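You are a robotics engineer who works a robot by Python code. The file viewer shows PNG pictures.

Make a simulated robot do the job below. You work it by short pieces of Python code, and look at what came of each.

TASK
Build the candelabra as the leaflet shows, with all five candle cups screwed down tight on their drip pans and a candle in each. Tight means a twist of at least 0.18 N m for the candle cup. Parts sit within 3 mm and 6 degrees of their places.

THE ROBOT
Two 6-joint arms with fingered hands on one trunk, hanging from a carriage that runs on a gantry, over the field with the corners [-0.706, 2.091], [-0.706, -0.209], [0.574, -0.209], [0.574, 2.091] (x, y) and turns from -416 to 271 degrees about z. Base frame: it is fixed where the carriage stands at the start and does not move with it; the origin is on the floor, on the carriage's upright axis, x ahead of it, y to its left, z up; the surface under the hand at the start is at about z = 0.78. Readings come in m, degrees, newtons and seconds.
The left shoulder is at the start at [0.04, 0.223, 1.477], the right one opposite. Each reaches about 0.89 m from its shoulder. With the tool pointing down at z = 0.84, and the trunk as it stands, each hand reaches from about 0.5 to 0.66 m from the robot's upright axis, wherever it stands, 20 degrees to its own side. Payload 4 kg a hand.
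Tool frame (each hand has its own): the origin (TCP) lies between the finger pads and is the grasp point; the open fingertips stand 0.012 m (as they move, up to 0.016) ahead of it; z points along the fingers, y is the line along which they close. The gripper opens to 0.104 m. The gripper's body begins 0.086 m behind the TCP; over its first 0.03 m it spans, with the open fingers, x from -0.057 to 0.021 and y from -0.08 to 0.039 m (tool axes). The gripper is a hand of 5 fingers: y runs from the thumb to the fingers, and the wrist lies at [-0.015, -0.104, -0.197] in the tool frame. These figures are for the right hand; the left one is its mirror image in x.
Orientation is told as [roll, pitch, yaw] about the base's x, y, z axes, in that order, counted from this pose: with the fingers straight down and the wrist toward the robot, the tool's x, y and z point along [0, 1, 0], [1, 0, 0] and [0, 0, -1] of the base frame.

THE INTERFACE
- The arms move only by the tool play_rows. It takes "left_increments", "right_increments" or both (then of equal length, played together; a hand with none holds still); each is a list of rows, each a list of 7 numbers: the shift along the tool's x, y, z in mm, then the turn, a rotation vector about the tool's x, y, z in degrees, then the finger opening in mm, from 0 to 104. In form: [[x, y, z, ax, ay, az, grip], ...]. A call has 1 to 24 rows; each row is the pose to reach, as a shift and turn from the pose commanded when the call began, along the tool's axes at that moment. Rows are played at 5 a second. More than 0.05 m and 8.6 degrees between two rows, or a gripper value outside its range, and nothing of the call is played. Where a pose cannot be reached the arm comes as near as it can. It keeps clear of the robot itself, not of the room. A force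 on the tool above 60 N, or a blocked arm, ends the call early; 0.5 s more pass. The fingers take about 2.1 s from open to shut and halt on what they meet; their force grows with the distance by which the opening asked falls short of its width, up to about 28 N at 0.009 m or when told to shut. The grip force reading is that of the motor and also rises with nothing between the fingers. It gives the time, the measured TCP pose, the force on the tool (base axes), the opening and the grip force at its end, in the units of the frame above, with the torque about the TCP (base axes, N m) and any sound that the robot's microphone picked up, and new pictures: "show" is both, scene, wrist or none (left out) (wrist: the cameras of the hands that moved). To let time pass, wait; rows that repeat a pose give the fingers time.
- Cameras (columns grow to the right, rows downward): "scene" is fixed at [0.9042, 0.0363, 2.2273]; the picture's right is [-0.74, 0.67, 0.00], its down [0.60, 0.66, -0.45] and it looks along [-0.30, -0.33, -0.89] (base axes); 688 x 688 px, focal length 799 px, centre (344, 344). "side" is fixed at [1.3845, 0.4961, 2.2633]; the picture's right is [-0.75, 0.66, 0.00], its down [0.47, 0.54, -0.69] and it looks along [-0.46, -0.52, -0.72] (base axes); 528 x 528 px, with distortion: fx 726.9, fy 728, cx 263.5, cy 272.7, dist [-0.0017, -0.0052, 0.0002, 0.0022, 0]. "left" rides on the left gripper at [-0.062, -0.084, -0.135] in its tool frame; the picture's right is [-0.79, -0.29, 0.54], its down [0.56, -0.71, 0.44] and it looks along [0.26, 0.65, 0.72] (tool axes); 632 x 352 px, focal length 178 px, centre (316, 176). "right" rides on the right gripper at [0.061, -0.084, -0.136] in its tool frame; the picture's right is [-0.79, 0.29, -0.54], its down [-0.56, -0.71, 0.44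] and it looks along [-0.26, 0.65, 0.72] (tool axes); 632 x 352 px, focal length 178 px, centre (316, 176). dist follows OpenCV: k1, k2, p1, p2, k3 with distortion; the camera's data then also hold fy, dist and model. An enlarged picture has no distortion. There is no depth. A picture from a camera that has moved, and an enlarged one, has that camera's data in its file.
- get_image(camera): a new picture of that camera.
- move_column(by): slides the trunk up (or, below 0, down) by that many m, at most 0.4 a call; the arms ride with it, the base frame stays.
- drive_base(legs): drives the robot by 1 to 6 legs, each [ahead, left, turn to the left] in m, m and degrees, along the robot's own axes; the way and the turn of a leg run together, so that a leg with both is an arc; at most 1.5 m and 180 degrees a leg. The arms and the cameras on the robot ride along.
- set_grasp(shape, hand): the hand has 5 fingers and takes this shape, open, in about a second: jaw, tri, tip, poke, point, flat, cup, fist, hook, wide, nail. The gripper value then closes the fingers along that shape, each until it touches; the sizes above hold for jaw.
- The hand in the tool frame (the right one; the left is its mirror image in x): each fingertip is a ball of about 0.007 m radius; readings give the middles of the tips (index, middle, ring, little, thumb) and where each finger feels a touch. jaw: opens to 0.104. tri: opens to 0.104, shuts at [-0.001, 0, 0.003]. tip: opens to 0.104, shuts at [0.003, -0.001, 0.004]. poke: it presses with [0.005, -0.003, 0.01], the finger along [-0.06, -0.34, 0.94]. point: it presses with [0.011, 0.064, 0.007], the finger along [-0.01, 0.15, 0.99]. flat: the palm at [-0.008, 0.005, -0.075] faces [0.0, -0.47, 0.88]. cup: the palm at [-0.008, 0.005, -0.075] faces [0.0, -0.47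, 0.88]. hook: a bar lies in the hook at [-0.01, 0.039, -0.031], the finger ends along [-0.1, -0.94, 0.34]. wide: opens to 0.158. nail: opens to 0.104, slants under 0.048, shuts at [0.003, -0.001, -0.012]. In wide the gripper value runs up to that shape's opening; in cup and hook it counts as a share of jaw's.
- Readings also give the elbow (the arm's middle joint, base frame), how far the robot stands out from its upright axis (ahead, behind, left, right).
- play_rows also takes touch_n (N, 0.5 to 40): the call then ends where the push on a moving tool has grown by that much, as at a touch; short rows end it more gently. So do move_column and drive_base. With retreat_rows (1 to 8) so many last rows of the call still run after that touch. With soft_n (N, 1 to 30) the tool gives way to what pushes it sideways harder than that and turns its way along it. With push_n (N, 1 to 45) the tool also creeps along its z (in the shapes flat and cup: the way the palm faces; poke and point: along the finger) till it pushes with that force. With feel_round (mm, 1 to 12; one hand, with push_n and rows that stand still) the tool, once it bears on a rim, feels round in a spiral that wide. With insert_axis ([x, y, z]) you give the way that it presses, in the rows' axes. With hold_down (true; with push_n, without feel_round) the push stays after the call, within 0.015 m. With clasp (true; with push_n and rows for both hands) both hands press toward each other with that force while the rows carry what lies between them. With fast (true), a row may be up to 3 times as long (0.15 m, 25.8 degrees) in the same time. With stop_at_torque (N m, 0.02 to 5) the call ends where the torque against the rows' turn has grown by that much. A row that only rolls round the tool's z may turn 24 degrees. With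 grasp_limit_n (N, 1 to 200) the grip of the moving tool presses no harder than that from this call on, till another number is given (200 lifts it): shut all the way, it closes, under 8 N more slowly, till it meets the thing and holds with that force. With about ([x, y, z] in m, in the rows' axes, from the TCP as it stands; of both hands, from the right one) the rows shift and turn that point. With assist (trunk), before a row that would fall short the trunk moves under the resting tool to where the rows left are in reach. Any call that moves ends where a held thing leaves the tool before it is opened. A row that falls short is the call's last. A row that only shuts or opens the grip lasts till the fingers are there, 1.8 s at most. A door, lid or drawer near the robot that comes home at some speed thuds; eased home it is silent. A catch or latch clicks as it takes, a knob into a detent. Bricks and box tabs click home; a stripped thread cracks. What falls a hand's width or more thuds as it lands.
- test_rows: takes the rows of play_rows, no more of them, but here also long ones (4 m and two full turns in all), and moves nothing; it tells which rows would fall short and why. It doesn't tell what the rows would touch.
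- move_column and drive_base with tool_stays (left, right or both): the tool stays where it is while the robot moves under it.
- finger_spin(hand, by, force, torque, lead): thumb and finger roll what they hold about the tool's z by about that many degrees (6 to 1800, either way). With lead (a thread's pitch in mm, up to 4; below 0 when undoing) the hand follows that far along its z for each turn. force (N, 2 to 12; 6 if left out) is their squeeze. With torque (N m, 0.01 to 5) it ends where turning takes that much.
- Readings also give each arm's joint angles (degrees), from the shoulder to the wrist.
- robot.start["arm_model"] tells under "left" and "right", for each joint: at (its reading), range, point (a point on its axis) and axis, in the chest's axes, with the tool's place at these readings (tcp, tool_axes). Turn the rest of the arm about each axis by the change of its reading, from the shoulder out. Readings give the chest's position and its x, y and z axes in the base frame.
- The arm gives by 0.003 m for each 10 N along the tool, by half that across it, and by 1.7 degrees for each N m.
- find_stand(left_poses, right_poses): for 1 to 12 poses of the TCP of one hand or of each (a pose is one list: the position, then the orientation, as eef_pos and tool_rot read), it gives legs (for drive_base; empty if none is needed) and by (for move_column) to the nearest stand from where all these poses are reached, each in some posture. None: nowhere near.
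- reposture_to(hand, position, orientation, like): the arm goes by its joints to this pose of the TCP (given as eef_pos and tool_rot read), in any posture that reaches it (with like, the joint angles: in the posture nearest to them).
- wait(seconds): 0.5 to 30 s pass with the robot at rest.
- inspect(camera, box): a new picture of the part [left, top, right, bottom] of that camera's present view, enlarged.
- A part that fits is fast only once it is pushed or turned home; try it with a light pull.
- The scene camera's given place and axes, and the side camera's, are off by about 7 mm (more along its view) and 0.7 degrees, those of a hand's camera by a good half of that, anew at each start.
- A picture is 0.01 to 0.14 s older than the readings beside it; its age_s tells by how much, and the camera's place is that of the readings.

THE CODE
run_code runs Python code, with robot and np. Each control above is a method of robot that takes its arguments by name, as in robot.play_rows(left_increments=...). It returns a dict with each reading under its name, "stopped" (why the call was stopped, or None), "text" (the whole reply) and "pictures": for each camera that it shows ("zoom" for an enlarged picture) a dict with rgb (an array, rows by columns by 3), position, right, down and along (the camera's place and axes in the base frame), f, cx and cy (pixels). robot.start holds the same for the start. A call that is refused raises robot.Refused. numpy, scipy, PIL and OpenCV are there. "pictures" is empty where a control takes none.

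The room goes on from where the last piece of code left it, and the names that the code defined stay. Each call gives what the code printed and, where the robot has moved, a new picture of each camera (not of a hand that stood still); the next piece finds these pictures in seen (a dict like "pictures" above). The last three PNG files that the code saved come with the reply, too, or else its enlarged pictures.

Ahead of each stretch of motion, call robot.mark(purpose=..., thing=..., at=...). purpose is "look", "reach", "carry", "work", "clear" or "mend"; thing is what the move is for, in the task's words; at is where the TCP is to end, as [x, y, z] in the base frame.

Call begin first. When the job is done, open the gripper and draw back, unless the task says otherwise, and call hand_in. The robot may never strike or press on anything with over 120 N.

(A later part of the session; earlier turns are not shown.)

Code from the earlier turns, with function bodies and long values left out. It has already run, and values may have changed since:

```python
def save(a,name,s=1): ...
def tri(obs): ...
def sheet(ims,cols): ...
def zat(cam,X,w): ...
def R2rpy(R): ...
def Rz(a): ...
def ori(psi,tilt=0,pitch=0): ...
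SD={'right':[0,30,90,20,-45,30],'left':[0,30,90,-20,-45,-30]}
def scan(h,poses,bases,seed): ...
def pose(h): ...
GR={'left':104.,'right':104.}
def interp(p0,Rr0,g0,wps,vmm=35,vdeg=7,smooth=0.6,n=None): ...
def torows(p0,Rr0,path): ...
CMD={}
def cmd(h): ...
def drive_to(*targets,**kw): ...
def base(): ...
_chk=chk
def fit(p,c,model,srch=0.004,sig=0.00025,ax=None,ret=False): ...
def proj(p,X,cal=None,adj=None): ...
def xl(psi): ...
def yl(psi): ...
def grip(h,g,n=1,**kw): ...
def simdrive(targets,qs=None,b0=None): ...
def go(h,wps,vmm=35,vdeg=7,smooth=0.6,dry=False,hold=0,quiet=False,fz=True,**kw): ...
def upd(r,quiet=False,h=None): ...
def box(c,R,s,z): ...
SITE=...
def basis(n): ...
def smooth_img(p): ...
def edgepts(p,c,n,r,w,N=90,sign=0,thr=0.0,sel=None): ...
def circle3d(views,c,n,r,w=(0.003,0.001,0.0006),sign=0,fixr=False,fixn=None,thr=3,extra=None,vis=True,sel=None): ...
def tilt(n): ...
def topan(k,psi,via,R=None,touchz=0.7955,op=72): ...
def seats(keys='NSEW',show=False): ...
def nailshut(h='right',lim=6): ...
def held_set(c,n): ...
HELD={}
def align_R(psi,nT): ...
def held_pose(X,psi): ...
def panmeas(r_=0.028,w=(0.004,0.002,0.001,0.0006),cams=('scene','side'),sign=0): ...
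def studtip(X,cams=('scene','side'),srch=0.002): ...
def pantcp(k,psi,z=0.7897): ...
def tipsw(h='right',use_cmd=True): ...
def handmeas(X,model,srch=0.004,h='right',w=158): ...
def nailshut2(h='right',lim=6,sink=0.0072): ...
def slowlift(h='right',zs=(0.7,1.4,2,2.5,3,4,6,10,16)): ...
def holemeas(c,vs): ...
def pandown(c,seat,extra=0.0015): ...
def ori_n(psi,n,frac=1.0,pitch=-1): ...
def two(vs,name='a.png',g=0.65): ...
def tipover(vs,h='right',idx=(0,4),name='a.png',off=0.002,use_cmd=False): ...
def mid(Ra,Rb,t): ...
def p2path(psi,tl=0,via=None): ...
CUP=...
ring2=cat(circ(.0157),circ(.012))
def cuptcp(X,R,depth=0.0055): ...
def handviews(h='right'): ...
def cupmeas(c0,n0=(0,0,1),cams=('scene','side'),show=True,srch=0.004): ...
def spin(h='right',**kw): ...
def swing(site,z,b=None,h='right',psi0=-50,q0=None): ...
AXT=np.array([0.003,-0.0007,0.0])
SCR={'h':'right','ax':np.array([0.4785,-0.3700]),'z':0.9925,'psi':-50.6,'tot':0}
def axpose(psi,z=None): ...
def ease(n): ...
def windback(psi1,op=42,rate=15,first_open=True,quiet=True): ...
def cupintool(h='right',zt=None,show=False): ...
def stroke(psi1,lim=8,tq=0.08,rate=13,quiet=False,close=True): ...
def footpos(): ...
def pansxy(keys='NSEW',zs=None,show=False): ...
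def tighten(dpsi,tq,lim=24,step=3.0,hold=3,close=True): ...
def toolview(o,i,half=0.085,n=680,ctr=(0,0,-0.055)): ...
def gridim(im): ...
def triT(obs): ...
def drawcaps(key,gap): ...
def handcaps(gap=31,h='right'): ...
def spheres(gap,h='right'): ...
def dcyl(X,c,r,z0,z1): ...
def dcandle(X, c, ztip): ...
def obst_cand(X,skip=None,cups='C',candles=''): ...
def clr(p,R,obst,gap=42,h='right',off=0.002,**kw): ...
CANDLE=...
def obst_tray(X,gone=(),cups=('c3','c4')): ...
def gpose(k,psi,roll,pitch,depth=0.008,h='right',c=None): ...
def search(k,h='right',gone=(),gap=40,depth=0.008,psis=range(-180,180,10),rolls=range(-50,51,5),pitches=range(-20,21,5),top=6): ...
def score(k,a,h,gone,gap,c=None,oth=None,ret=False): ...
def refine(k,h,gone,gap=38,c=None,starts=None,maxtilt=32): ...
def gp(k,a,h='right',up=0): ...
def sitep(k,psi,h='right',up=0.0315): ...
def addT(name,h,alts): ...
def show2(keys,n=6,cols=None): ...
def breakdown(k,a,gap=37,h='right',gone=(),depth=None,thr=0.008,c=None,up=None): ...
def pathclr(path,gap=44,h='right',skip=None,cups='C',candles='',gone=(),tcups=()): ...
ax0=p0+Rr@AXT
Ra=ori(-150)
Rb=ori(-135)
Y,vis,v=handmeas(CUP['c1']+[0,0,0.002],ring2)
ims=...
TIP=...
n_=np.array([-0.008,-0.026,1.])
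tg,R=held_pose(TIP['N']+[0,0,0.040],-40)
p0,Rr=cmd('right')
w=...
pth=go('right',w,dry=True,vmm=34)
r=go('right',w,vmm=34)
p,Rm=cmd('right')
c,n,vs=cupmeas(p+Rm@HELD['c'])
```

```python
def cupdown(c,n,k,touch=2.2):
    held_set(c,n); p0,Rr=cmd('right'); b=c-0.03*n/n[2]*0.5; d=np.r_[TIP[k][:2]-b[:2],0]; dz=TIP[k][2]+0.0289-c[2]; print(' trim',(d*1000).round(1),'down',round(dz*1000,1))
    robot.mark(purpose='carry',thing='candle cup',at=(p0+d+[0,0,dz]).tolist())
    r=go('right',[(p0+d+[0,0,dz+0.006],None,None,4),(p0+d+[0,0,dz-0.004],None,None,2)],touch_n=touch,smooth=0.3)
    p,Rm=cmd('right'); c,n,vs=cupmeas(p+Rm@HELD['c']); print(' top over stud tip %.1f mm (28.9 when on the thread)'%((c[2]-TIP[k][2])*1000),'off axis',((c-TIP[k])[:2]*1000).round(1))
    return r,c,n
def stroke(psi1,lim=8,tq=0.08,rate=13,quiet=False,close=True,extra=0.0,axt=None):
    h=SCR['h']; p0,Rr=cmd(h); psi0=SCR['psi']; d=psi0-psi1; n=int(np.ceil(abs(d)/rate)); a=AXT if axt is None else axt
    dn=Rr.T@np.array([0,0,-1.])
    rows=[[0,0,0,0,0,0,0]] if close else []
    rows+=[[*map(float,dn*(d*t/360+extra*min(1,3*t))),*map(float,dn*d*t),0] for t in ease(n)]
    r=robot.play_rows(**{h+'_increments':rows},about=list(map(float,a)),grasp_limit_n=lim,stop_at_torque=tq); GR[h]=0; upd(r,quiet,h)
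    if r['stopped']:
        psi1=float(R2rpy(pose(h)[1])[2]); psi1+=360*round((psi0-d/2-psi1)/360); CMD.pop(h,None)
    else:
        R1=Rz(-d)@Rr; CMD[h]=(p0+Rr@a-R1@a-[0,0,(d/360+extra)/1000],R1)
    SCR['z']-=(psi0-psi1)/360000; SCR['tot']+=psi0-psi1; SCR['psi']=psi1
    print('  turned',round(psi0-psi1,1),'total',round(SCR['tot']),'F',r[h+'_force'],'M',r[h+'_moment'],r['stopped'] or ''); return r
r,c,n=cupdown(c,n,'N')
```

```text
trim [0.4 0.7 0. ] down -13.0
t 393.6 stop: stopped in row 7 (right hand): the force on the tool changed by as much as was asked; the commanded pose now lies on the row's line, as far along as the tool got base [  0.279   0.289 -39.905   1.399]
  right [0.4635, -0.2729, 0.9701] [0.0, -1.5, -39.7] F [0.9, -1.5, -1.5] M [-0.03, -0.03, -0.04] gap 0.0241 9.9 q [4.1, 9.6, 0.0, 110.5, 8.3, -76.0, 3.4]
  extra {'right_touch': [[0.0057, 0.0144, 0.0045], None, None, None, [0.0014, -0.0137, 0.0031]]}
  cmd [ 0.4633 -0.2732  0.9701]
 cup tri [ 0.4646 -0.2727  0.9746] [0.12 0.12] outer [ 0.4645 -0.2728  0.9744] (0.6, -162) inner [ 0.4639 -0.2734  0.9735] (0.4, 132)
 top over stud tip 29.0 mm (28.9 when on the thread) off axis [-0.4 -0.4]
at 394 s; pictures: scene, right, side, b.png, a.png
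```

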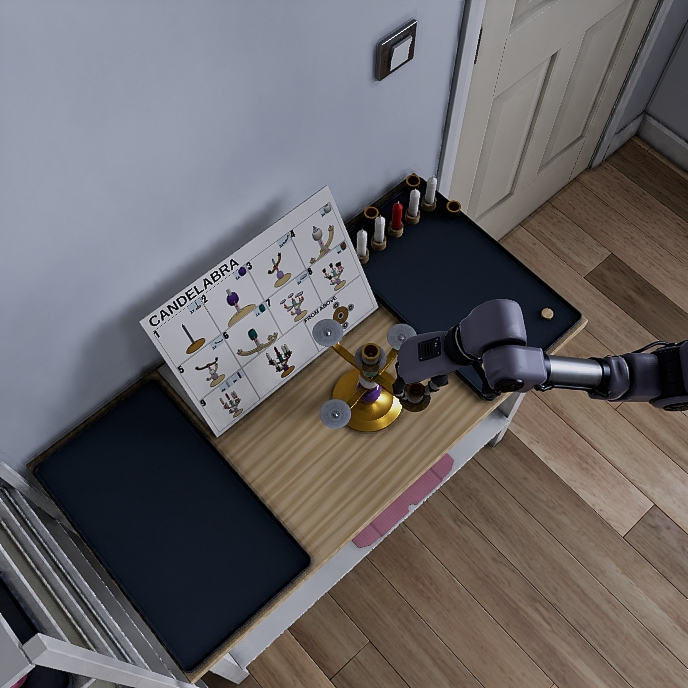

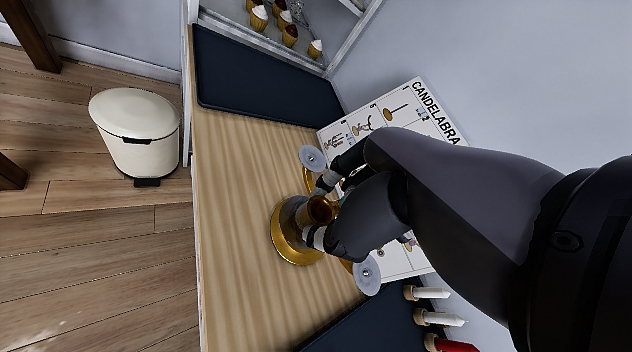

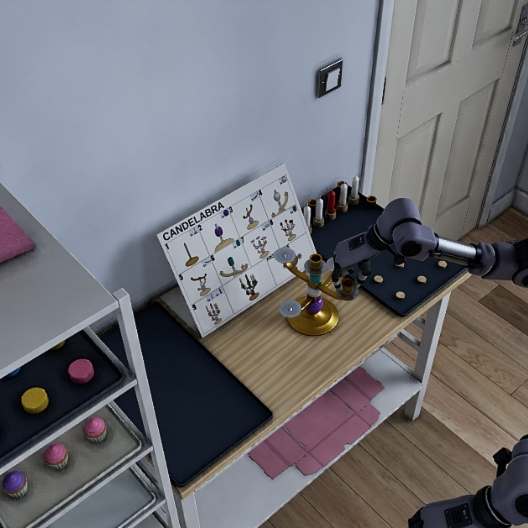

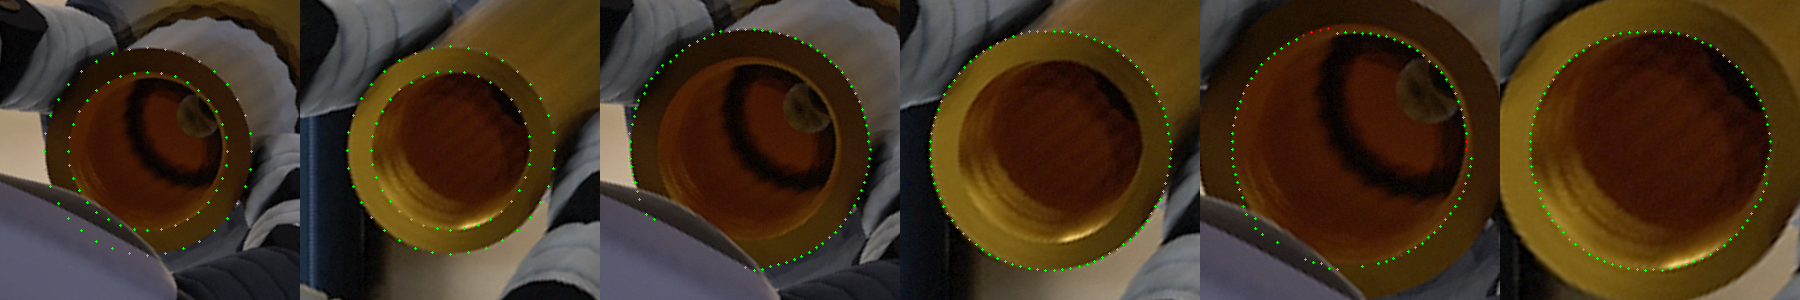

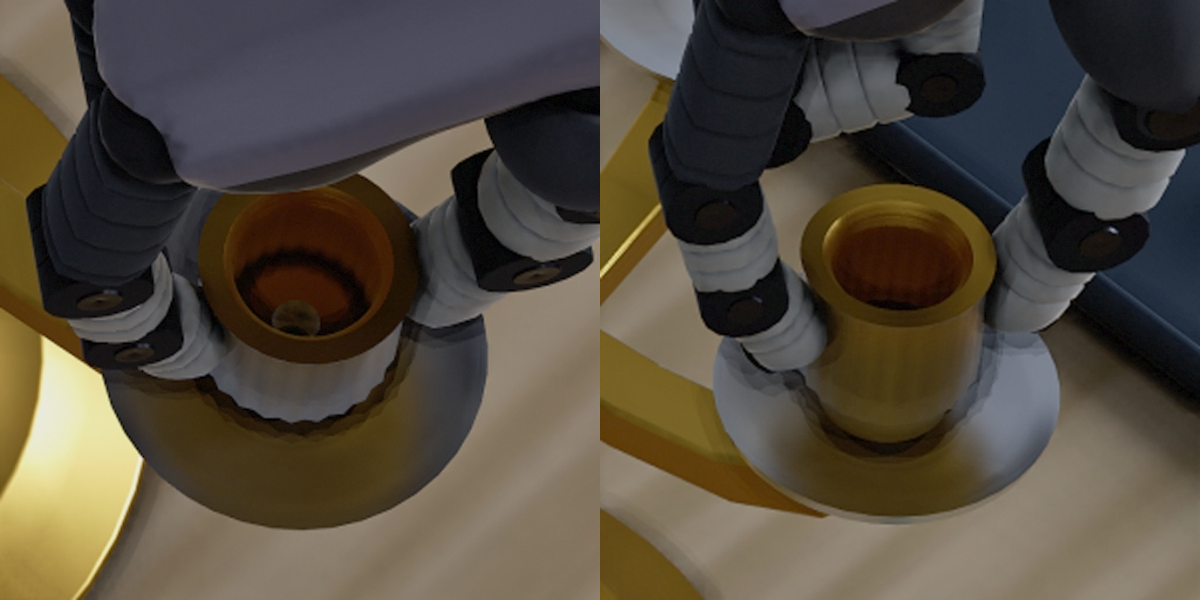

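```python
p0,Rr=cmd('right')
SCR.update(ax=np.array([0.4650,-0.2720]),z=p0[2],psi=float(R2rpy(Rr)[2]),tot=0)
robot.mark(purpose='work',thing='candle cup',at=(p0-[0,0,0.003]).tolist())
r=stroke(-130,lim=10,close=False,extra=0.5,axt=np.array([0.0027,-0.0002,0]),quiet=True)
r=windback(33)
def cuptop(k,zrel=0.028):
    X=TIP[k]+[0,0,zrel]; o=[]; sc=[]; ims=[]
    for cam in ('scene','side'):
        v=zat(cam,X,{'scene':40,'side':32}[cam]); Y,vis,s=fit(v,X,ring2,0.004); o.append((v,*proj(v,Y))); sc.append(round(s,1)); ims.append(vis)
    Y,e=tri(o); print(' cup',k,Y,'over tip %.1f'%((Y[2]-TIP[k][2])*1000),sc,(e*1000).round(2)); return Y,ims
o=pansxy('SEW'); cupintool(zt=-0.0045,show=True)
vs=[zat('scene',TIP['N']+[0,0,0.02],60),zat('side',TIP['N']+[0,0,0.02],50)]; two(vs)
```

```text
turned 90.1 total 90 F [1.8, -4.3, -2.8] M [-0.03, -0.01, 0.02] 
  S pan [ 0.4928 -0.4658] 3.9 stud [ 0.493 -0.466] 3.0 angle 8.49 8.63
  E pan [ 0.5745 -0.355 ] 3.7 stud [ 0.5754 -0.3537] 2.8 angle 9.01 9.64
  W pan [ 0.381  -0.3858] 1.3 stud [ 0.3804 -0.3854] 0.7 angle 9.07 8.8
 cup in tool [ 3.9 -1.8 -4.5] score 3.4 3d [ 3.1 -0.8 -3. ]
at 400 s; pictures: scene, right, side, c.png, a.png
```

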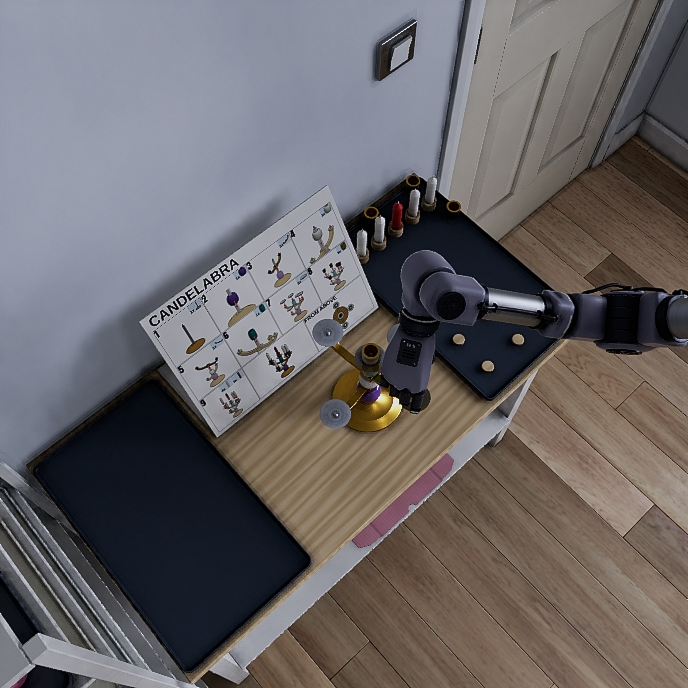

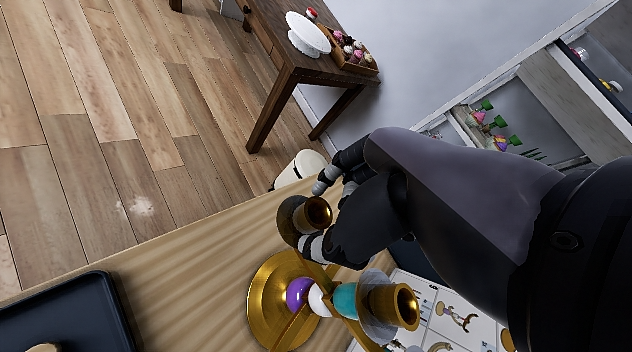

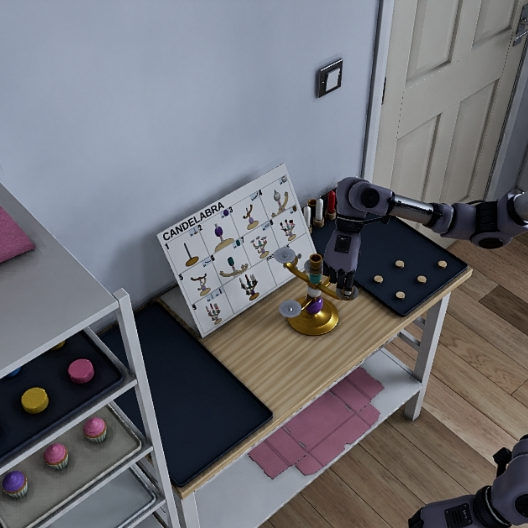

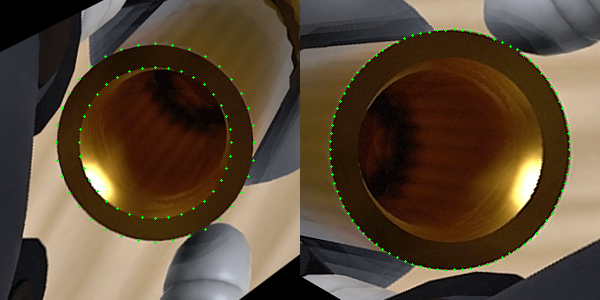

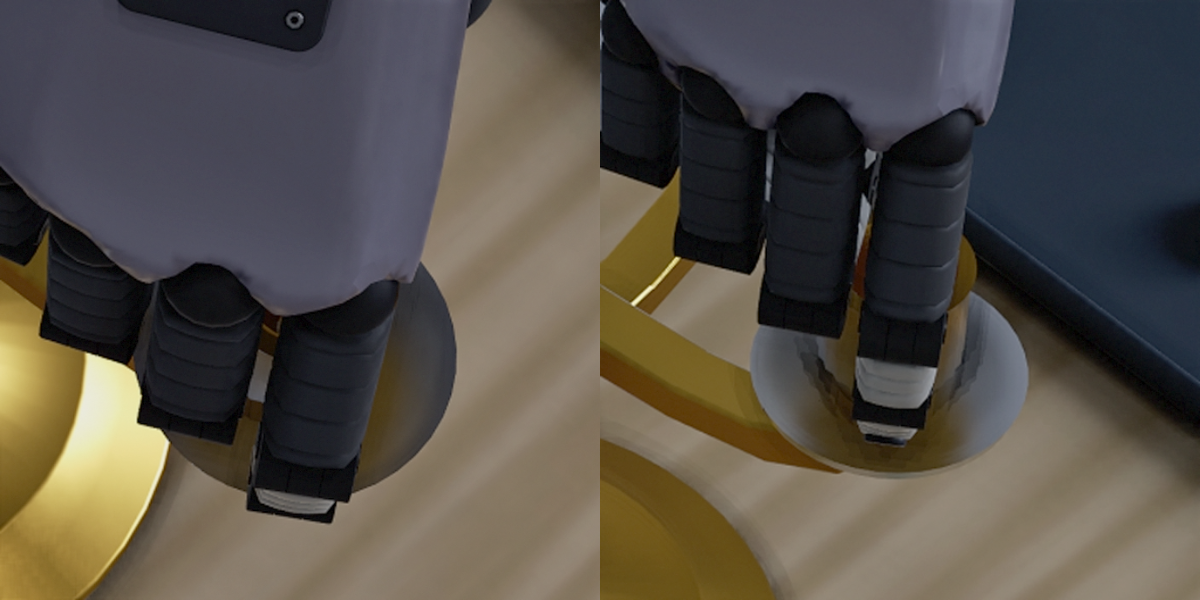

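```python
def stroke(psi1,lim=8,tq=0.08,rate=13,quiet=True,close=True,extra=0.0,axt=None,corr=None):
    h=SCR['h']; p0,Rr=cmd(h); psi0=SCR['psi']; d=psi0-psi1; n=int(np.ceil(abs(d)/rate)); a=AXT if axt is None else axt
    dn=Rr.T@np.array([0,0,-1.]); cb=np.zeros(3) if corr is None else np.array(corr,float); ct=Rr.T@cb
    rows=[[0,0,0,0,0,0,0]] if close else []
    rows+=[[*map(float,dn*(d*t/360+extra*min(1,3*t))+ct*t),*map(float,dn*d*t),0] for t in ease(n)]
    r=robot.play_rows(**{h+'_increments':rows},about=list(map(float,a)),grasp_limit_n=lim,stop_at_torque=tq); GR[h]=0; upd(r,quiet,h)
    if r['stopped']:
        psi1=float(R2rpy(pose(h)[1])[2]); psi1+=360*round((psi0-d/2-psi1)/360); CMD.pop(h,None)
    else:
        R1=Rz(-d)@Rr; CMD[h]=(p0+Rr@a-R1@a-[0,0,(d/360+extra)/1000]+cb/1000,R1)
    SCR['z']-=(psi0-psi1)/360000; SCR['tot']+=psi0-psi1; SCR['psi']=psi1
    print('  turned',round(psi0-psi1,1),'total',round(SCR['tot']),'F',r[h+'_force'],'M',r[h+'_moment'],r[h+'_grasp_force'],r['stopped'] or ''); return r
def rundown(psiA,psiB,corr=(0,0,0),nmax=9,wind_first=False,maxtot=1450):
    corr=np.array(corr,float)
    for i in range(nmax):
        if i or wind_first: windback(psiA)
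        r=stroke(psiB,corr=corr); F=np.array(r['right_force'])
        if r['stopped'] or SCR['tot']>maxtot: break
        if np.linalg.norm(F)>9: print('large force'); break
        corr=np.clip(corr+0.15*F,-2.5,2.5)
    print(' corr',corr.round(2)); SCR['corr']=corr; return r
r=rundown(33,-130,corr=(0.3,-0.9,-0.4))
upd(r,h='right'); o=pansxy('SE'); Y,ims=cuptop('N',0.026); save(sheet(ims,2),'b.png')
```

```text
turned 163 total 253 F [-1.2, -0.7, 1.6] M [0.0, -0.03, -0.01] 8.2 
  turned 163 total 416 F [-0.2, 0.8, 0.0] M [-0.04, 0.03, 0.06] 3.8 
  turned 163 total 579 F [-1.1, -1.2, -0.2] M [-0.04, 0.04, 0.04] 8.3 
  turned 163 total 742 F [-1.1, 1.3, 2.5] M [-0.02, 0.02, 0.04] 8.3 
  turned 163 total 905 F [-1.2, 0.3, 0.0] M [-0.01, -0.01, 0.04] 8.2 
  turned 163 total 1068 F [0.8, -1.9, 0.2] M [-0.02, -0.03, 0.02] 8.2 
  turned 128.3 total 1196 F [-1.4, 0.0, 0.0] M [0.0, 0.02, 0.06] 8.3 stopped in row 12 (right hand): the torque grew by the amount asked; the commanded pose is now the measured one
 corr [-0.3  -1.11  0.21]
t 451.3 stop: stopped in row 12 (right hand): the torque grew by the amount asked; the commanded pose is now the measured one base [  0.279   0.289 -39.905   1.399]
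  right [0.4613, -0.2748, 0.9669] [0.3, 0.1, -95.3] F [-1.4, 0.0, 0.0] M [0.0, 0.02, 0.06] gap 0.0233 8.3 q [10.9, -6.6, 0.0, 97.1, -36.1, -84.8, 51.3]
  extra {'right_touch': [[0.0055, 0.0116, 0.0046], None, None, None, [0.0023, -0.0174, 0.0036]]}
  S pan [ 0.4931 -0.4657] 3.8 stud [ 0.4934 -0.4658] 3.0 angle 8.68 8.83
  E pan [ 0.5745 -0.355 ] 3.8 stud [ 0.5754 -0.3538] 3.0 angle 8.98 9.63
 cup N [ 0.4642 -0.2727  0.9715] over tip 25.9 [np.float64(2.4), np.float64(2.6)] [0.16 0.16]
at 451 s; pictures: scene, right, side, b.png
```

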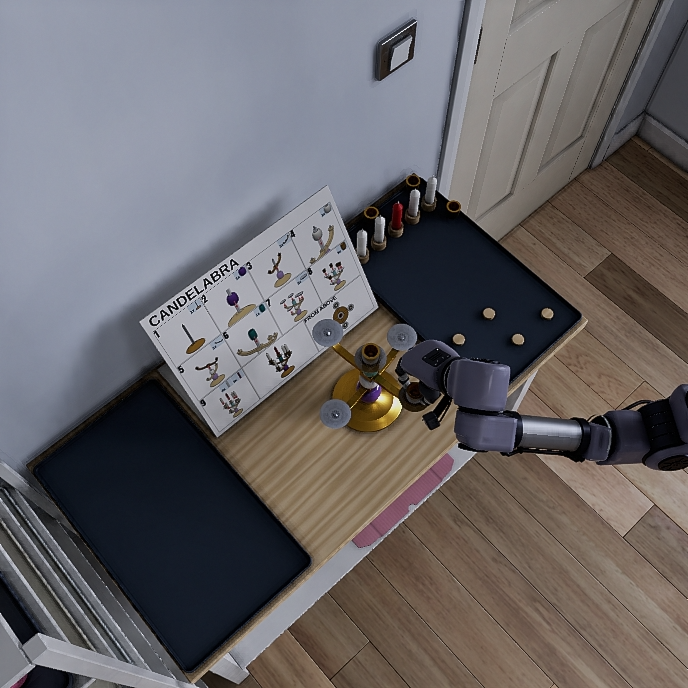

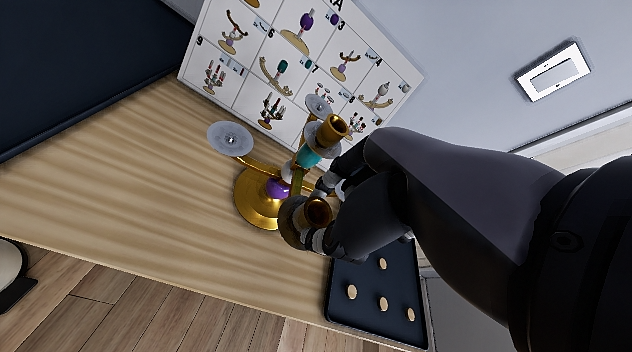

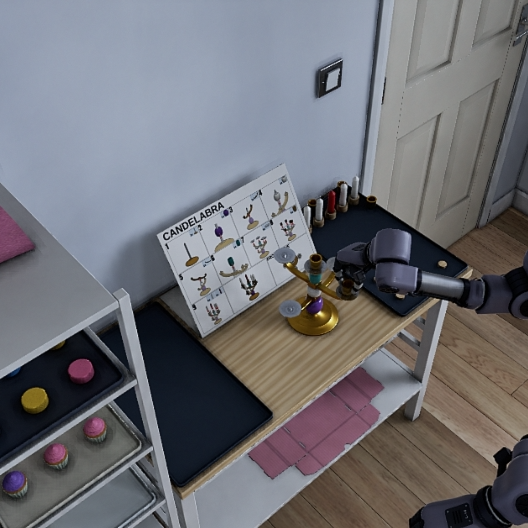

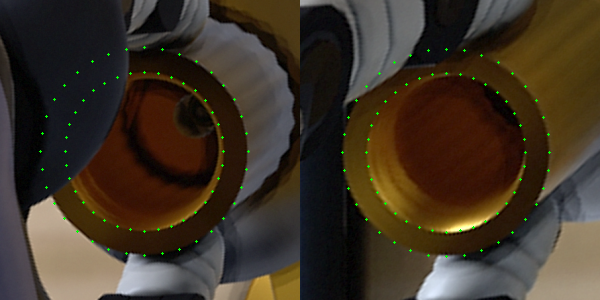

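```python
r=tighten(42,0.22,step=3.5,hold=2)
o=pansxy('SE'); zs=footpos()
```

```text
t 453.9 stop: stopped in row 8 (right hand): the torque grew by the amount asked; the commanded pose is now the measured one base [  0.279   0.289 -39.913   1.399]
  right [0.4617, -0.2735, 0.9682] [0.8, -0.1, -114.7] F [-0.3, 0.4, 0.1] M [-0.07, -0.03, 0.3] gap 0.0184 23.9 q [15.3, -8.5, 0.0, 89.6, -43.9, -92.5, 69.6]
  extra {'right_touch': [[0.0055, 0.0123, 0.0035], None, None, None, [-0.0009, -0.0172, 0.0023]]}
  turned 19.4 total 1216 ['stopped in row 8 (right hand): the torque grew by the amount asked; the commanded pose is now the measured one']
  S pan [ 0.4924 -0.4658] 3.8 stud [ 0.4927 -0.4659] 3.0 angle 8.27 8.41
  E pan [ 0.5745 -0.355 ] 3.8 stud [ 0.5754 -0.3538] 3.0 angle 8.98 9.61
 foot shift [-0.06 -0.03  0.  ] 3.1
at 454 s; pictures: scene, right, side, 1270_zoom.png, 1272_zoom.png, 1274_zoom.png
```

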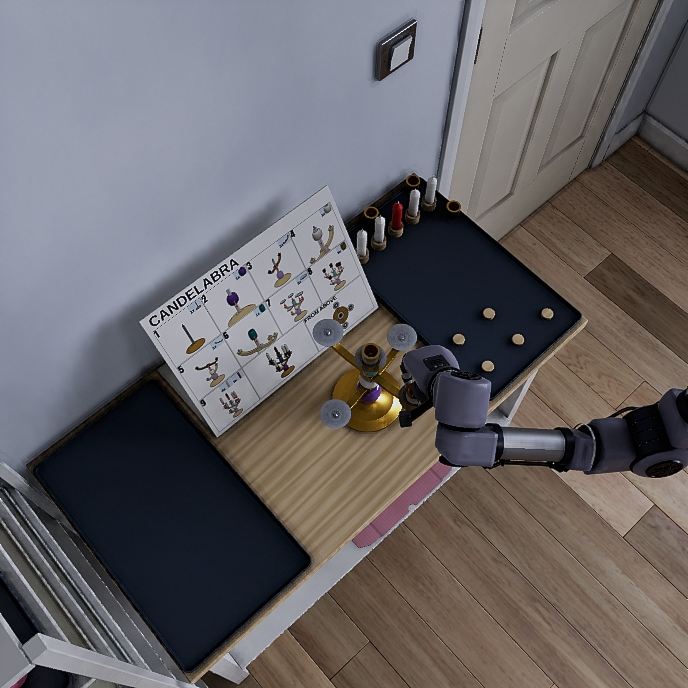

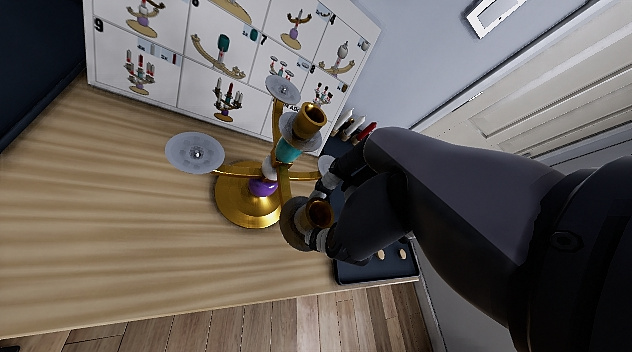

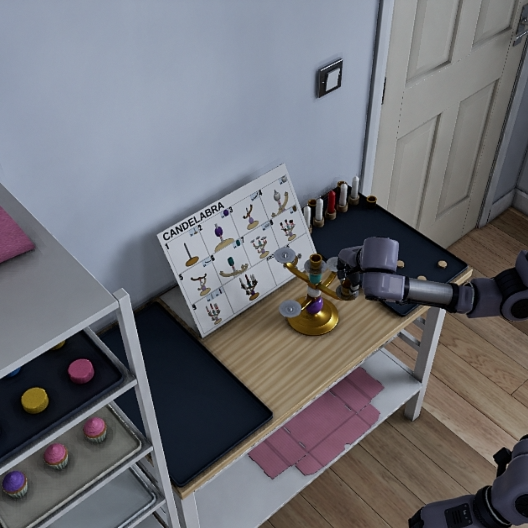

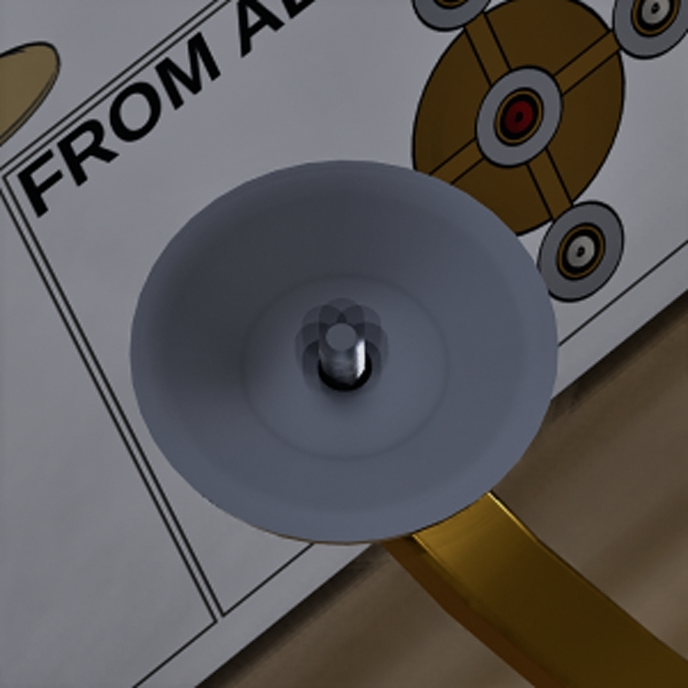

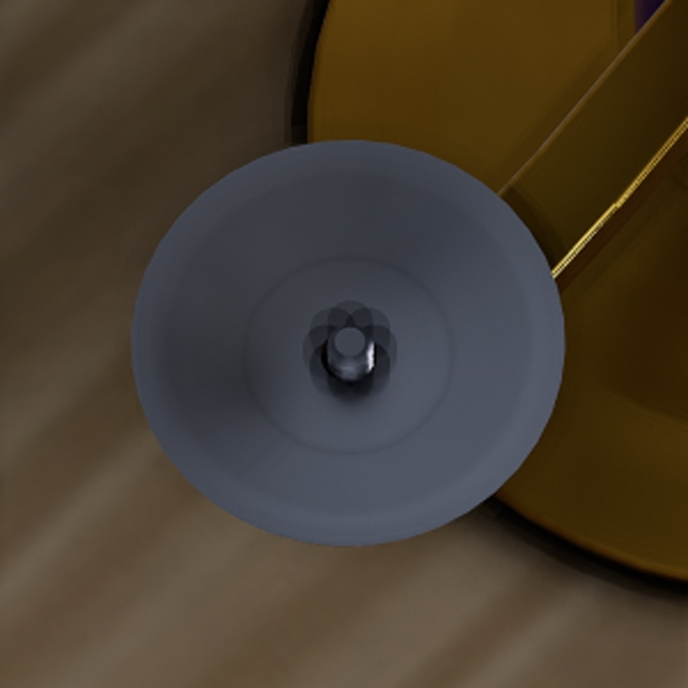

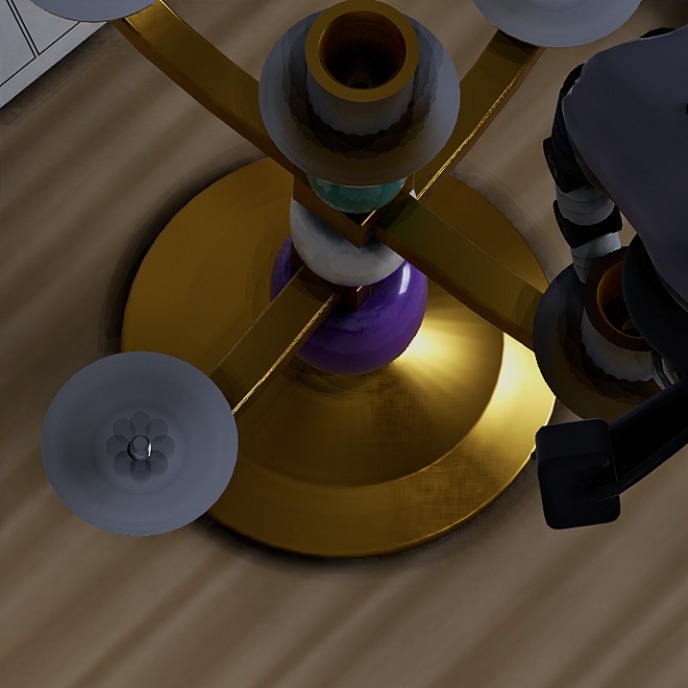

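```python
G2=np.array([(x,y,hd,z) for x in np.arange(0.16,0.37,0.03) for y in np.arange(0.06,0.23,0.02) for hd in np.arange(-45,-9,5) for z in (1.37,1.399,1.43,1.46)]); print(len(G2))
TT={}
addT('c3','right',[[gp('c3',(-163,10,6),up=0.11),gp('c3',(-163,10,6))]])
addT('c4','right',[[gp('c4',(-158,10,13),up=0.11),gp('c4',(-158,10,13))]])
addT('c5','right',[[gp('c5',(ps,0,0),up=0.09),gp('c5',(ps,0,0))] for ps in (-130,-150,-170)])
PS=list(range(60,-171,-10)); WID={}
for k in 'SEW':
    M={}
    for seq in ([p_ for p_ in PS if p_<=-20],[p_ for p_ in PS[::-1] if p_>=-20]):
        m,_=scan('right',[sitep(k,p_) for p_ in seq],G2,SD['right'])
        for p_,mm in zip(seq,m): M[p_]=mm
    A=np.array([M[p_] for p_ in PS])>=9; i0=PS.index(-20)
    lo=np.cumprod(A[i0:],0).sum(0); hi=np.cumprod(A[:i0+1][::-1],0).sum(0)
    WID[k]=(np.where(lo>0,(lo+hi-2)*10,0),-20+10*(hi-1),-20-10*(lo-1))
for k in ('w1','w4'):
    addT(k,'right',[[(np.r_[CANDLE[k],0.92],ori(ps)),(np.r_[CANDLE[k],0.86],ori(ps))] for ps in (-90,-110,-130,-150)])
for k in 'NCE':
    addT('k'+k,'right',[[sitep(k,ps,up=0.09),sitep(k,ps,up=0.125)] for ps in (-40,-20,0,20,40)])
m=np.min([TT[k][0] for k in TT],0); wm=np.min([WID[k][0] for k in WID],0)
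for thr in (6,9,12):
    print('thr',thr)
    for i in np.argsort(-np.where(m>=thr,wm+0.01*m,-1))[:4]: print('  ',G2[i].round(3),{k:(int(TT[k][0][i]),int(TT[k][1][i])) for k in TT},{k:[int(x[i]) for x in WID[k]] for k in WID})
m2=np.min([TT[k][0] for k in ('c3','c4','c5')],0)
print('cups only')
for i in np.argsort(-np.where(m2>=12,wm+0.01*m2,-1))[:4]: print('  ',G2[i].round(3),{k:(int(TT[k][0][i]),int(TT[k][1][i])) for k in TT},{k:[int(x[i]) for x in WID[k]] for k in WID})
```

```text
2016
thr 6
   [  0.25   0.1  -25.     1.46] {'c3': (9, 0), 'c4': (15, 0), 'c5': (19, 2), 'w1': (45, 1), 'w4': (26, 3), 'kN': (10, 4), 'kC': (23, 4), 'kE': (32, 2)} {'S': [200, 60, -140], 'E': [210, 60, -150], 'W': [200, 60, -140]}
   [  0.16   0.08 -20.     1.46] {'c3': (17, 0), 'c4': (20, 0), 'c5': (21, 1), 'w1': (48, 0), 'w4': (29, 3), 'kN': (17, 4), 'kC': (25, 4), 'kE': (32, 3)} {'S': [200, 60, -140], 'E': [200, 60, -140], 'W': [190, 60, -130]}
   [  0.16   0.06 -20.     1.46] {'c3': (25, 0), 'c4': (13, 0), 'c5': (19, 1), 'w1': (47, 0), 'w4': (26, 3), 'kN': (14, 4), 'kC': (23, 4), 'kE': (30, 3)} {'S': [190, 60, -130], 'E': [200, 60, -140], 'W': [190, 60, -130]}
   [  0.19   0.08 -20.     1.46] {'c3': (23, 0), 'c4': (12, 0), 'c5': (13, 1), 'w1': (42, 0), 'w4': (21, 3), 'kN': (13, 4), 'kC': (24, 4), 'kE': (32, 3)} {'S': [190, 60, -130], 'E': [220, 60, -160], 'W': [190, 60, -130]}
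thr 9
   [  0.25   0.1  -25.     1.46] {'c3': (9, 0), 'c4': (15, 0), 'c5': (19, 2), 'w1': (45, 1), 'w4': (26, 3), 'kN': (10, 4), 'kC': (23, 4), 'kE': (32, 2)} {'S': [200, 60, -140], 'E': [210, 60, -150], 'W': [200, 60, -140]}
   [  0.16   0.08 -20.     1.46] {'c3': (17, 0), 'c4': (20, 0), 'c5': (21, 1), 'w1': (48, 0), 'w4': (29, 3), 'kN': (17, 4), 'kC': (25, 4), 'kE': (32, 3)} {'S': [200, 60, -140], 'E': [200, 60, -140], 'W': [190, 60, -130]}
   [  0.16   0.06 -20.     1.46] {'c3': (25, 0), 'c4': (13, 0), 'c5': (19, 1), 'w1': (47, 0), 'w4': (26, 3), 'kN': (14, 4), 'kC': (23, 4), 'kE': (30, 3)} {'S': [190, 60, -130], 'E': [200, 60, -140], 'W': [190, 60, -130]}
   [  0.19   0.08 -20.     1.46] {'c3': (23, 0), 'c4': (12, 0), 'c5': (13, 1), 'w1': (42, 0), 'w4': (21, 3), 'kN': (13, 4), 'kC': (24, 4), 'kE': (32, 3)} {'S': [190, 60, -130], 'E': [220, 60, -160], 'W': [190, 60, -130]}
thr 12
   [  0.16   0.08 -20.     1.46] {'c3': (17, 0), 'c4': (20, 0), 'c5': (21, 1), 'w1': (48, 0), 'w4': (29, 3), 'kN': (17, 4), 'kC': (25, 4), 'kE': (32, 3)} {'S': [200, 60, -140], 'E': [200, 60, -140], 'W': [190, 60, -130]}
   [  0.16   0.06 -20.     1.46] {'c3': (25, 0), 'c4': (13, 0), 'c5': (19, 1), 'w1': (47, 0), 'w4': (26, 3), 'kN': (14, 4), 'kC': (23, 4), 'kE': (30, 3)} {'S': [190, 60, -130], 'E': [200, 60, -140], 'W': [190, 60, -130]}
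   [  0.19   0.08 -20.     1.46] {'c3': (23, 0), 'c4': (12, 0), 'c5': (13, 1), 'w1': (42, 0), 'w4': (21, 3), 'kN': (13, 4), 'kC': (24, 4), 'kE': (32, 3)} {'S': [190, 60, -130], 'E': [220, 60, -160], 'W': [190, 60, -130]}
   [  0.16    0.12  -25.      1.399] {'c3': (19, 0), 'c4': (28, 0), 'c5': (20, 1), 'w1': (46, 0), 'w4': (28, 3), 'kN': (12, 2), 'kC': (20, 2), 'kE': (27, 2)} {'S': [190, 60, -130], 'E': [200, 60, -140], 'W': [190, 60, -130]}
cups only
   [  0.19   0.1  -25.     1.43] {'c3': (21, 0), 'c4': (24, 0), 'c5': (20, 1), 'w1': (50, 0), 'w4': (32, 3), 'kN': (11, 4), 'kC': (22, 3), 'kE': (27, 2)} {'S': [190, 60, -130], 'E': [210, 60, -150], 'W': [190, 60, -130]}
   [  0.16    0.12  -25.      1.399] {'c3': (19, 0), 'c4': (28, 0), 'c5': (20, 1), 'w1': (46, 0), 'w4': (28, 3), 'kN': (12, 2), 'kC': (20, 2), 'kE': (27, 2)} {'S': [190, 60, -130], 'E': [200, 60, -140], 'W': [190, 60, -130]}
   [  0.16   0.08 -20.     1.46] {'c3': (17, 0), 'c4': (20, 0), 'c5': (21, 1), 'w1': (48, 0), 'w4': (29, 3), 'kN': (17, 4), 'kC': (25, 4), 'kE': (32, 3)} {'S': [200, 60, -140], 'E': [200, 60, -140], 'W': [190, 60, -130]}
   [  0.25   0.12 -25.     1.43] {'c3': (16, 0), 'c4': (16, 0), 'c5': (14, 2), 'w1': (43, 1), 'w4': (19, 3), 'kN': (9, 4), 'kC': (23, 4), 'kE': (32, 2)} {'S': [190, 60, -130], 'E': [200, 60, -140], 'W': [190, 60, -130]}
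at 454 s; pictures: none, as the robot has not moved
```

```python
CMD.pop('right',None); p0,Rr=cmd('right'); M2=(0.165,0.12,-25)
w=[(p0+[0,0,0.022],None,None,12),(p0+[-0.012,0,0.06],),(np.array([0.36,-0.285,1.045]),ori(-125))]
GR['right']=44; pth=go('right',w,dry=True); pathclr(pth,skip='N')
ms,qs,el=_chk('right',pth,base(),None,False); simdrive([M2],{'right':qs[-1]})
```

```text
chk 8 rows; margins [14, 14, 14, 14, 11, 6, 3, 2] q end [  13.    3.  108.  -37. -113.   67.] max step 4.0 elbow [0.2377 0.009  1.0715] wrist [ 0.4076 -0.1909  1.2423]
 arm clearance {'wall': 0.439, 'shelf': 0.48, 'leaf': 0.383, 'cand': 0.09, 'table': 0.288}
 hand {'wall': 0.359, 'shelf': 0.485, 'leaf': 0.251, 'cand': 0.0, 'table': 0.169}
 model clearance: candelabra 32.2 ('panC', 'iMid') tray 174.9 ('tray', 'tDist')
 x range 0.267 y min 0.12
  left arm {'wall': 0.932, 'shelf': 0.574, 'leaf': 0.864, 'cand': 0.552, 'table': 0.618} 
      hand {'wall': 0.925, 'shelf': 0.489, 'leaf': 0.788, 'cand': 0.543, 'table': 0.51} end [0.708  0.265  1.0778] [  0.1   0.1 -25. ]
  right arm {'wall': 0.316, 'shelf': 0.554, 'leaf': 0.296, 'cand': 0.113, 'table': 0.236} 
      hand {'wall': 0.229, 'shelf': 0.559, 'leaf': 0.165, 'cand': 0.023, 'table': 0.243} end [ 0.3907 -0.4135  1.045 ] [  -0.    -0.  -110.1]
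at 454 s; pictures: none, as the robot has not moved
```

```python
w=[(p0+[0,0,0.022],None,None,12),(p0+[-0.012,0,0.055],ori(-108)),(np.array([0.36,-0.29,1.025]),ori(-108)),(np.array([0.21,-0.335,0.99]),ori(-130))]
pth=go('right',w,dry=True); pathclr(pth,skip='N')
ms,qs,el=_chk('right',pth,base(),None,False); simdrive([M2],{'right':qs[-1]})
assert min(ms)>5
robot.mark(purpose='clear',thing='candle cup',at=(p0+[0,0,0.055]).tolist())
r=grip('right',44,grasp_limit_n=200)
robot.mark(purpose='reach',thing='candle cup',at=(CUP['c5']-[0,0,0.003]).tolist())
r=go('right',w)
r=drive_to(M2)
o=pansxy('SEW'); Y,ims=cuptop('N',0.026); save(sheet(ims,2),'b.png')
```

```text
chk 12 rows; margins [14, 14, 14, 16, 14, 12, 10, 9, 8, 7, 8, 8] q end [ -10.   36.  114.   -1. -106.   96.] max step 9.0 elbow [ 0.0225 -0.0538  1.1213] wrist [ 0.2656 -0.2454  1.1873]
 arm clearance {'wall': 0.386, 'shelf': 0.481, 'leaf': 0.34, 'cand': 0.09, 'table': 0.27}
 hand {'wall': 0.311, 'shelf': 0.485, 'leaf': 0.236, 'cand': 0.0, 'table': 0.17}
 model clearance: candelabra 32.3 ('panC', 'iMid') tray 175.3 ('tray', 'tDist')
 x range 0.267 y min 0.12
  left arm {'wall': 0.932, 'shelf': 0.574, 'leaf': 0.864, 'cand': 0.552, 'table': 0.618} 
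      hand {'wall': 0.925, 'shelf': 0.489, 'leaf': 0.788, 'cand': 0.543, 'table': 0.51} end [0.708  0.265  1.0778] [  0.1   0.1 -25. ]
  right arm {'wall': 0.228, 'shelf': 0.7, 'leaf': 0.198, 'cand': 0.111, 'table': 0.277} 
      hand {'wall': 0.142, 'shelf': 0.686, 'leaf': 0.09, 'cand': 0.088, 'table': 0.188} end [ 0.2586 -0.5004  0.99  ] [  -0.    -0.  -115.1]
t 455.4 stop: None base [  0.279   0.289 -39.909   1.399]
  right [0.4617, -0.2736, 0.9682] [0.8, 0.0, -115.2] F [0.28, -0.01, 0.29] M [0.0, -0.01, 0.01] gap 0.0434 0.1 q [15.4, -8.5, 0.0, 89.4, -43.9, -92.8, 70.0]
  tips [[0.0083, 0.0282, 0.0036], [-0.0098, -0.0035, -0.0482], [-0.0264, -0.0067, -0.0565], [-0.042, -0.0091, -0.0612], [-0.0002, -0.0304, 0.0032]]
  (pose is [-0.2  5.5 -3. ] mm off the command)
t 458.3 stop: None base [  0.279   0.289 -39.909   1.399]
  right [0.2098, -0.3295, 0.987] [0.1, 0.2, -130.4] F [-0.2, 0.7, 0.1] M [0.0, 0.01, -0.01] gap 0.0433 0.0 q [-10.7, 36.5, 0.0, 114.9, -0.7, -106.6, 96.7]
  cmd [ 0.21  -0.335  0.99 ]
t 460.1 stop: None base [  0.167   0.122 -24.999   1.4  ]
  left [0.7107, 0.2665, 1.0767] [0.1, 0.2, -25.0] F [-0.1, -0.1, 0.5] M [0.01, 0.03, 0.0] gap 0.0435 0.1 q [-4.4, 38.8, 0.0, 133.5, 28.1, -85.6, 25.6]
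  right [0.2585, -0.495, 0.989] [0.1, 0.2, -115.5] F [0.0, -0.5, -0.1] M [-0.02, 0.03, -0.02] gap 0.0433 0.1 q [-10.6, 36.4, 0.0, 114.8, -0.9, -106.7, 96.4]
  S pan [ 0.4926 -0.4658] 3.9 stud [ 0.4928 -0.4659] 2.9 angle 8.41 8.5
  E pan [ 0.5745 -0.3551] 3.7 stud [ 0.5754 -0.3538] 2.7 angle 8.96 9.59
  W pan [ 0.3809 -0.3857] 3.9 stud [ 0.3817 -0.385 ] 2.0 angle 9.0 8.71
 cup N [ 0.4648 -0.2726  0.9718] over tip 26.2 [np.float64(2.9), np.float64(2.8)] [0.14 0.14]
at 460 s; pictures: scene, right, left, side, b.png
```

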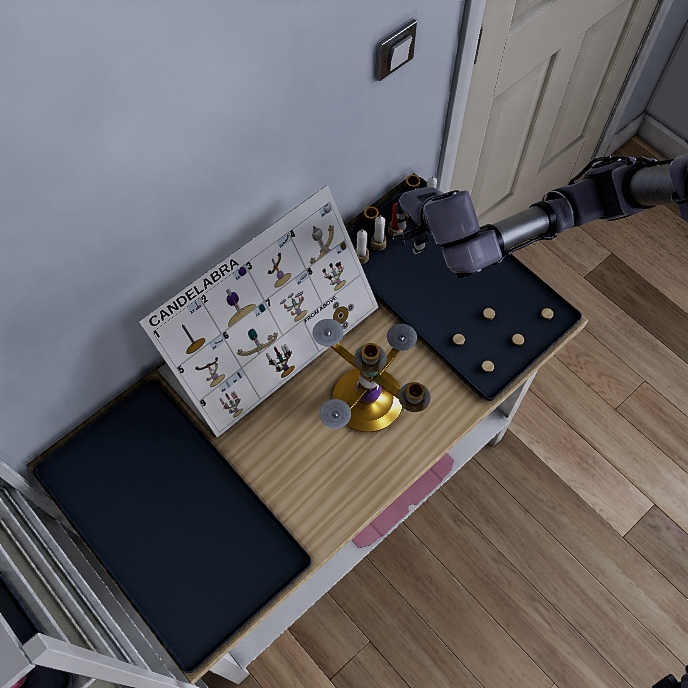

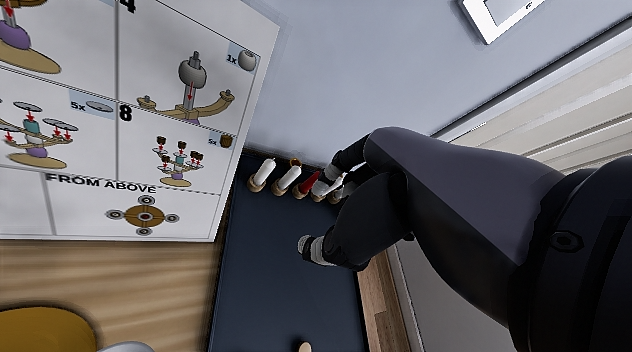

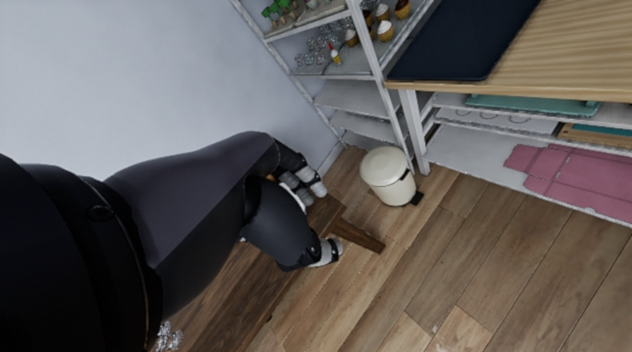

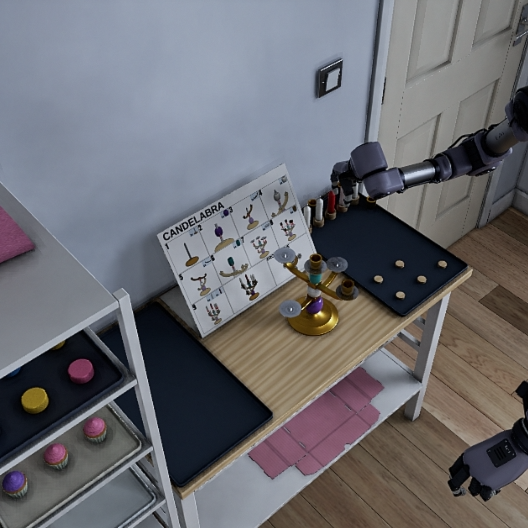

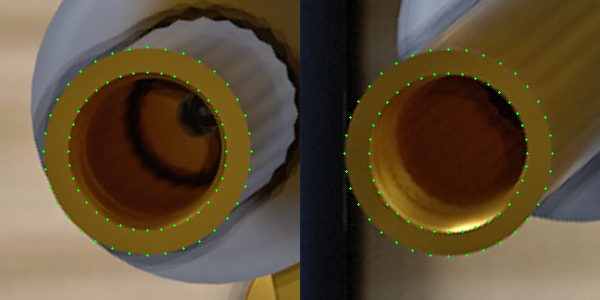

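```python
p0,Rr=cmd('right')
for psi in range(-110,-181,-10):
    R=ori(psi); tg=CUP['c5']+[0,0,-0.0028]-R@AXT
    w=[(tg+[0.04,0.025,0.125],R),(tg+[0,0.003,0.075],R),(tg+[0,0,0.024],R,None,20),(tg,R,None,10)]
    path=interp(p0,Rr,44,w); ms,qs,el=_chk('right',path,base(),None,False); print(psi,min(ms),ms[-1],np.round(qs[-1]),end=''); pathclr(path,tcups=('c3','c4'),cups='CN')
```

```text
-110 -99 -99 [-66.  90.  99.   2. -49. 172.] model clearance: candelabra 139.1 ('panW', 'tDist') tray 11.3 ('hw4', 'iDist')
-120 -99 31 [-35.  46.  83.   5. -59. 115.] model clearance: candelabra 139.0 ('panW', 'tDist') tray 14.9 ('tray', 'tDist')
-130 -99 35 [-31.  45.  82.   8. -66. 119.] model clearance: candelabra 138.9 ('panW', 'tDist') tray 14.9 ('tray', 'tDist')
-140 -99 39 [-27.  44.  81.  11. -73. 124.] model clearance: candelabra 138.7 ('panW', 'tDist') tray 14.9 ('tray', 'tDist')
-150 -99 35 [-23.  43.  78.  14. -79. 128.] model clearance: candelabra 138.6 ('panW', 'tDist') tray 14.9 ('tray', 'tDist')
-160 7 30 [-19.  42.  75.  17. -84. 133.] model clearance: candelabra 137.2 ('panW', 'tDist') tray 14.9 ('tray', 'tDist')
-170 5 26 [-14.  42.  71.  20. -89. 138.] model clearance: candelabra 136.6 ('panW', 'tDist') tray 14.9 ('tray', 'tDist')
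-180 2 22 [-10.  42.  67.  24. -93. 143.] model clearance: candelabra 136.2 ('panW', 'tDist') tray 14.9 ('tray', 'tDist')
at 460 s; pictures: none, as the robot has not moved
```

```python
for psi in (-140,-150,-160):
    R=ori(psi); tg=CUP['c5']+[0,0,-0.0028]-R@AXT
    w=[(np.array([0.14,-0.52,0.90]),mid(Rr,R,0.8)),(tg+[0.008,0.006,0.055],R),(tg+[0,0,0.024],R,None,20),(tg,R,None,10)]
    path=interp(p0,Rr,44,w); ms,qs,el=_chk('right',path,base(),None,False); print(psi,ms,np.round(qs[-1])); pathclr(path,tcups=('c3','c4'),cups='CN'); print(np.round(qs[[2,4,6,8]]).tolist())
    print(robot.test_rows(right_increments=torows(p0,Rr,path))['text'][:300])
```

```text
-140 [9, 11, 14, 17, 20, 25, 30, 30, 32, 35, 37, 38, 39] [-27.  44.  81.  11. -73. 124.]
 model clearance: candelabra 135.7 ('panW', 'tDist') tray 14.9 ('tray', 'tDist')
[[-20.0, 43.0, 111.0, 6.0, -101.0, 112.0], [-27.0, 47.0, 105.0, 12.0, -94.0, 124.0], [-34.0, 53.0, 99.0, 18.0, -84.0, 131.0], [-34.0, 51.0, 90.0, 17.0, -77.0, 129.0]]
every row is in reach
right fingertips at the last pose, as now bent (base frame): [[0.03, -0.585, 0.807], [0.043, -0.55, 0.858], [0.035, -0.536, 0.867], [0.026, -0.523, 0.873], [0.069, -0.541, 0.808]]
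-150 [8, 9, 11, 13, 15, 19, 24, 29, 31, 33, 34, 35, 35] [-23.  43.  78.  14. -79. 128.]
 model clearance: candelabra 135.6 ('panW', 'tDist') tray 14.9 ('tray', 'tDist')
[[-18.0, 42.0, 110.0, 6.0, -104.0, 114.0], [-23.0, 46.0, 104.0, 13.0, -99.0, 127.0], [-30.0, 51.0, 97.0, 21.0, -90.0, 135.0], [-29.0, 50.0, 88.0, 20.0, -83.0, 133.0]]
every row is in reach
right fingertips at the last pose, as now bent (base frame): [[0.026, -0.581, 0.807], [0.045, -0.549, 0.858], [0.039, -0.534, 0.867], [0.033, -0.519, 0.873], [0.072, -0.545, 0.808]]
-160 [8, 8, 8, 9, 10, 11, 15, 20, 23, 26, 28, 29, 30, 30] [-19.  42.  75.  17. -84. 133.]
 model clearance: candelabra 135.1 ('panW', 'tDist') tray 14.9 ('tray', 'tDist')
[[-15.0, 40.0, 110.0, 5.0, -106.0, 112.0], [-19.0, 43.0, 104.0, 11.0, -105.0, 126.0], [-23.0, 48.0, 98.0, 20.0, -99.0, 137.0], [-26.0, 51.0, 90.0, 25.0, -91.0, 140.0]]
every row is in reach
right fingertips at the last pose, as now bent (base frame): [[0.023, -0.577, 0.807], [0.047, -0.549, 0.858], [0.044, -0.533, 0.867], [0.041, -0.517, 0.873], [0.075, -0.55, 0.808]]
at 460 s; pictures: scene, side
```

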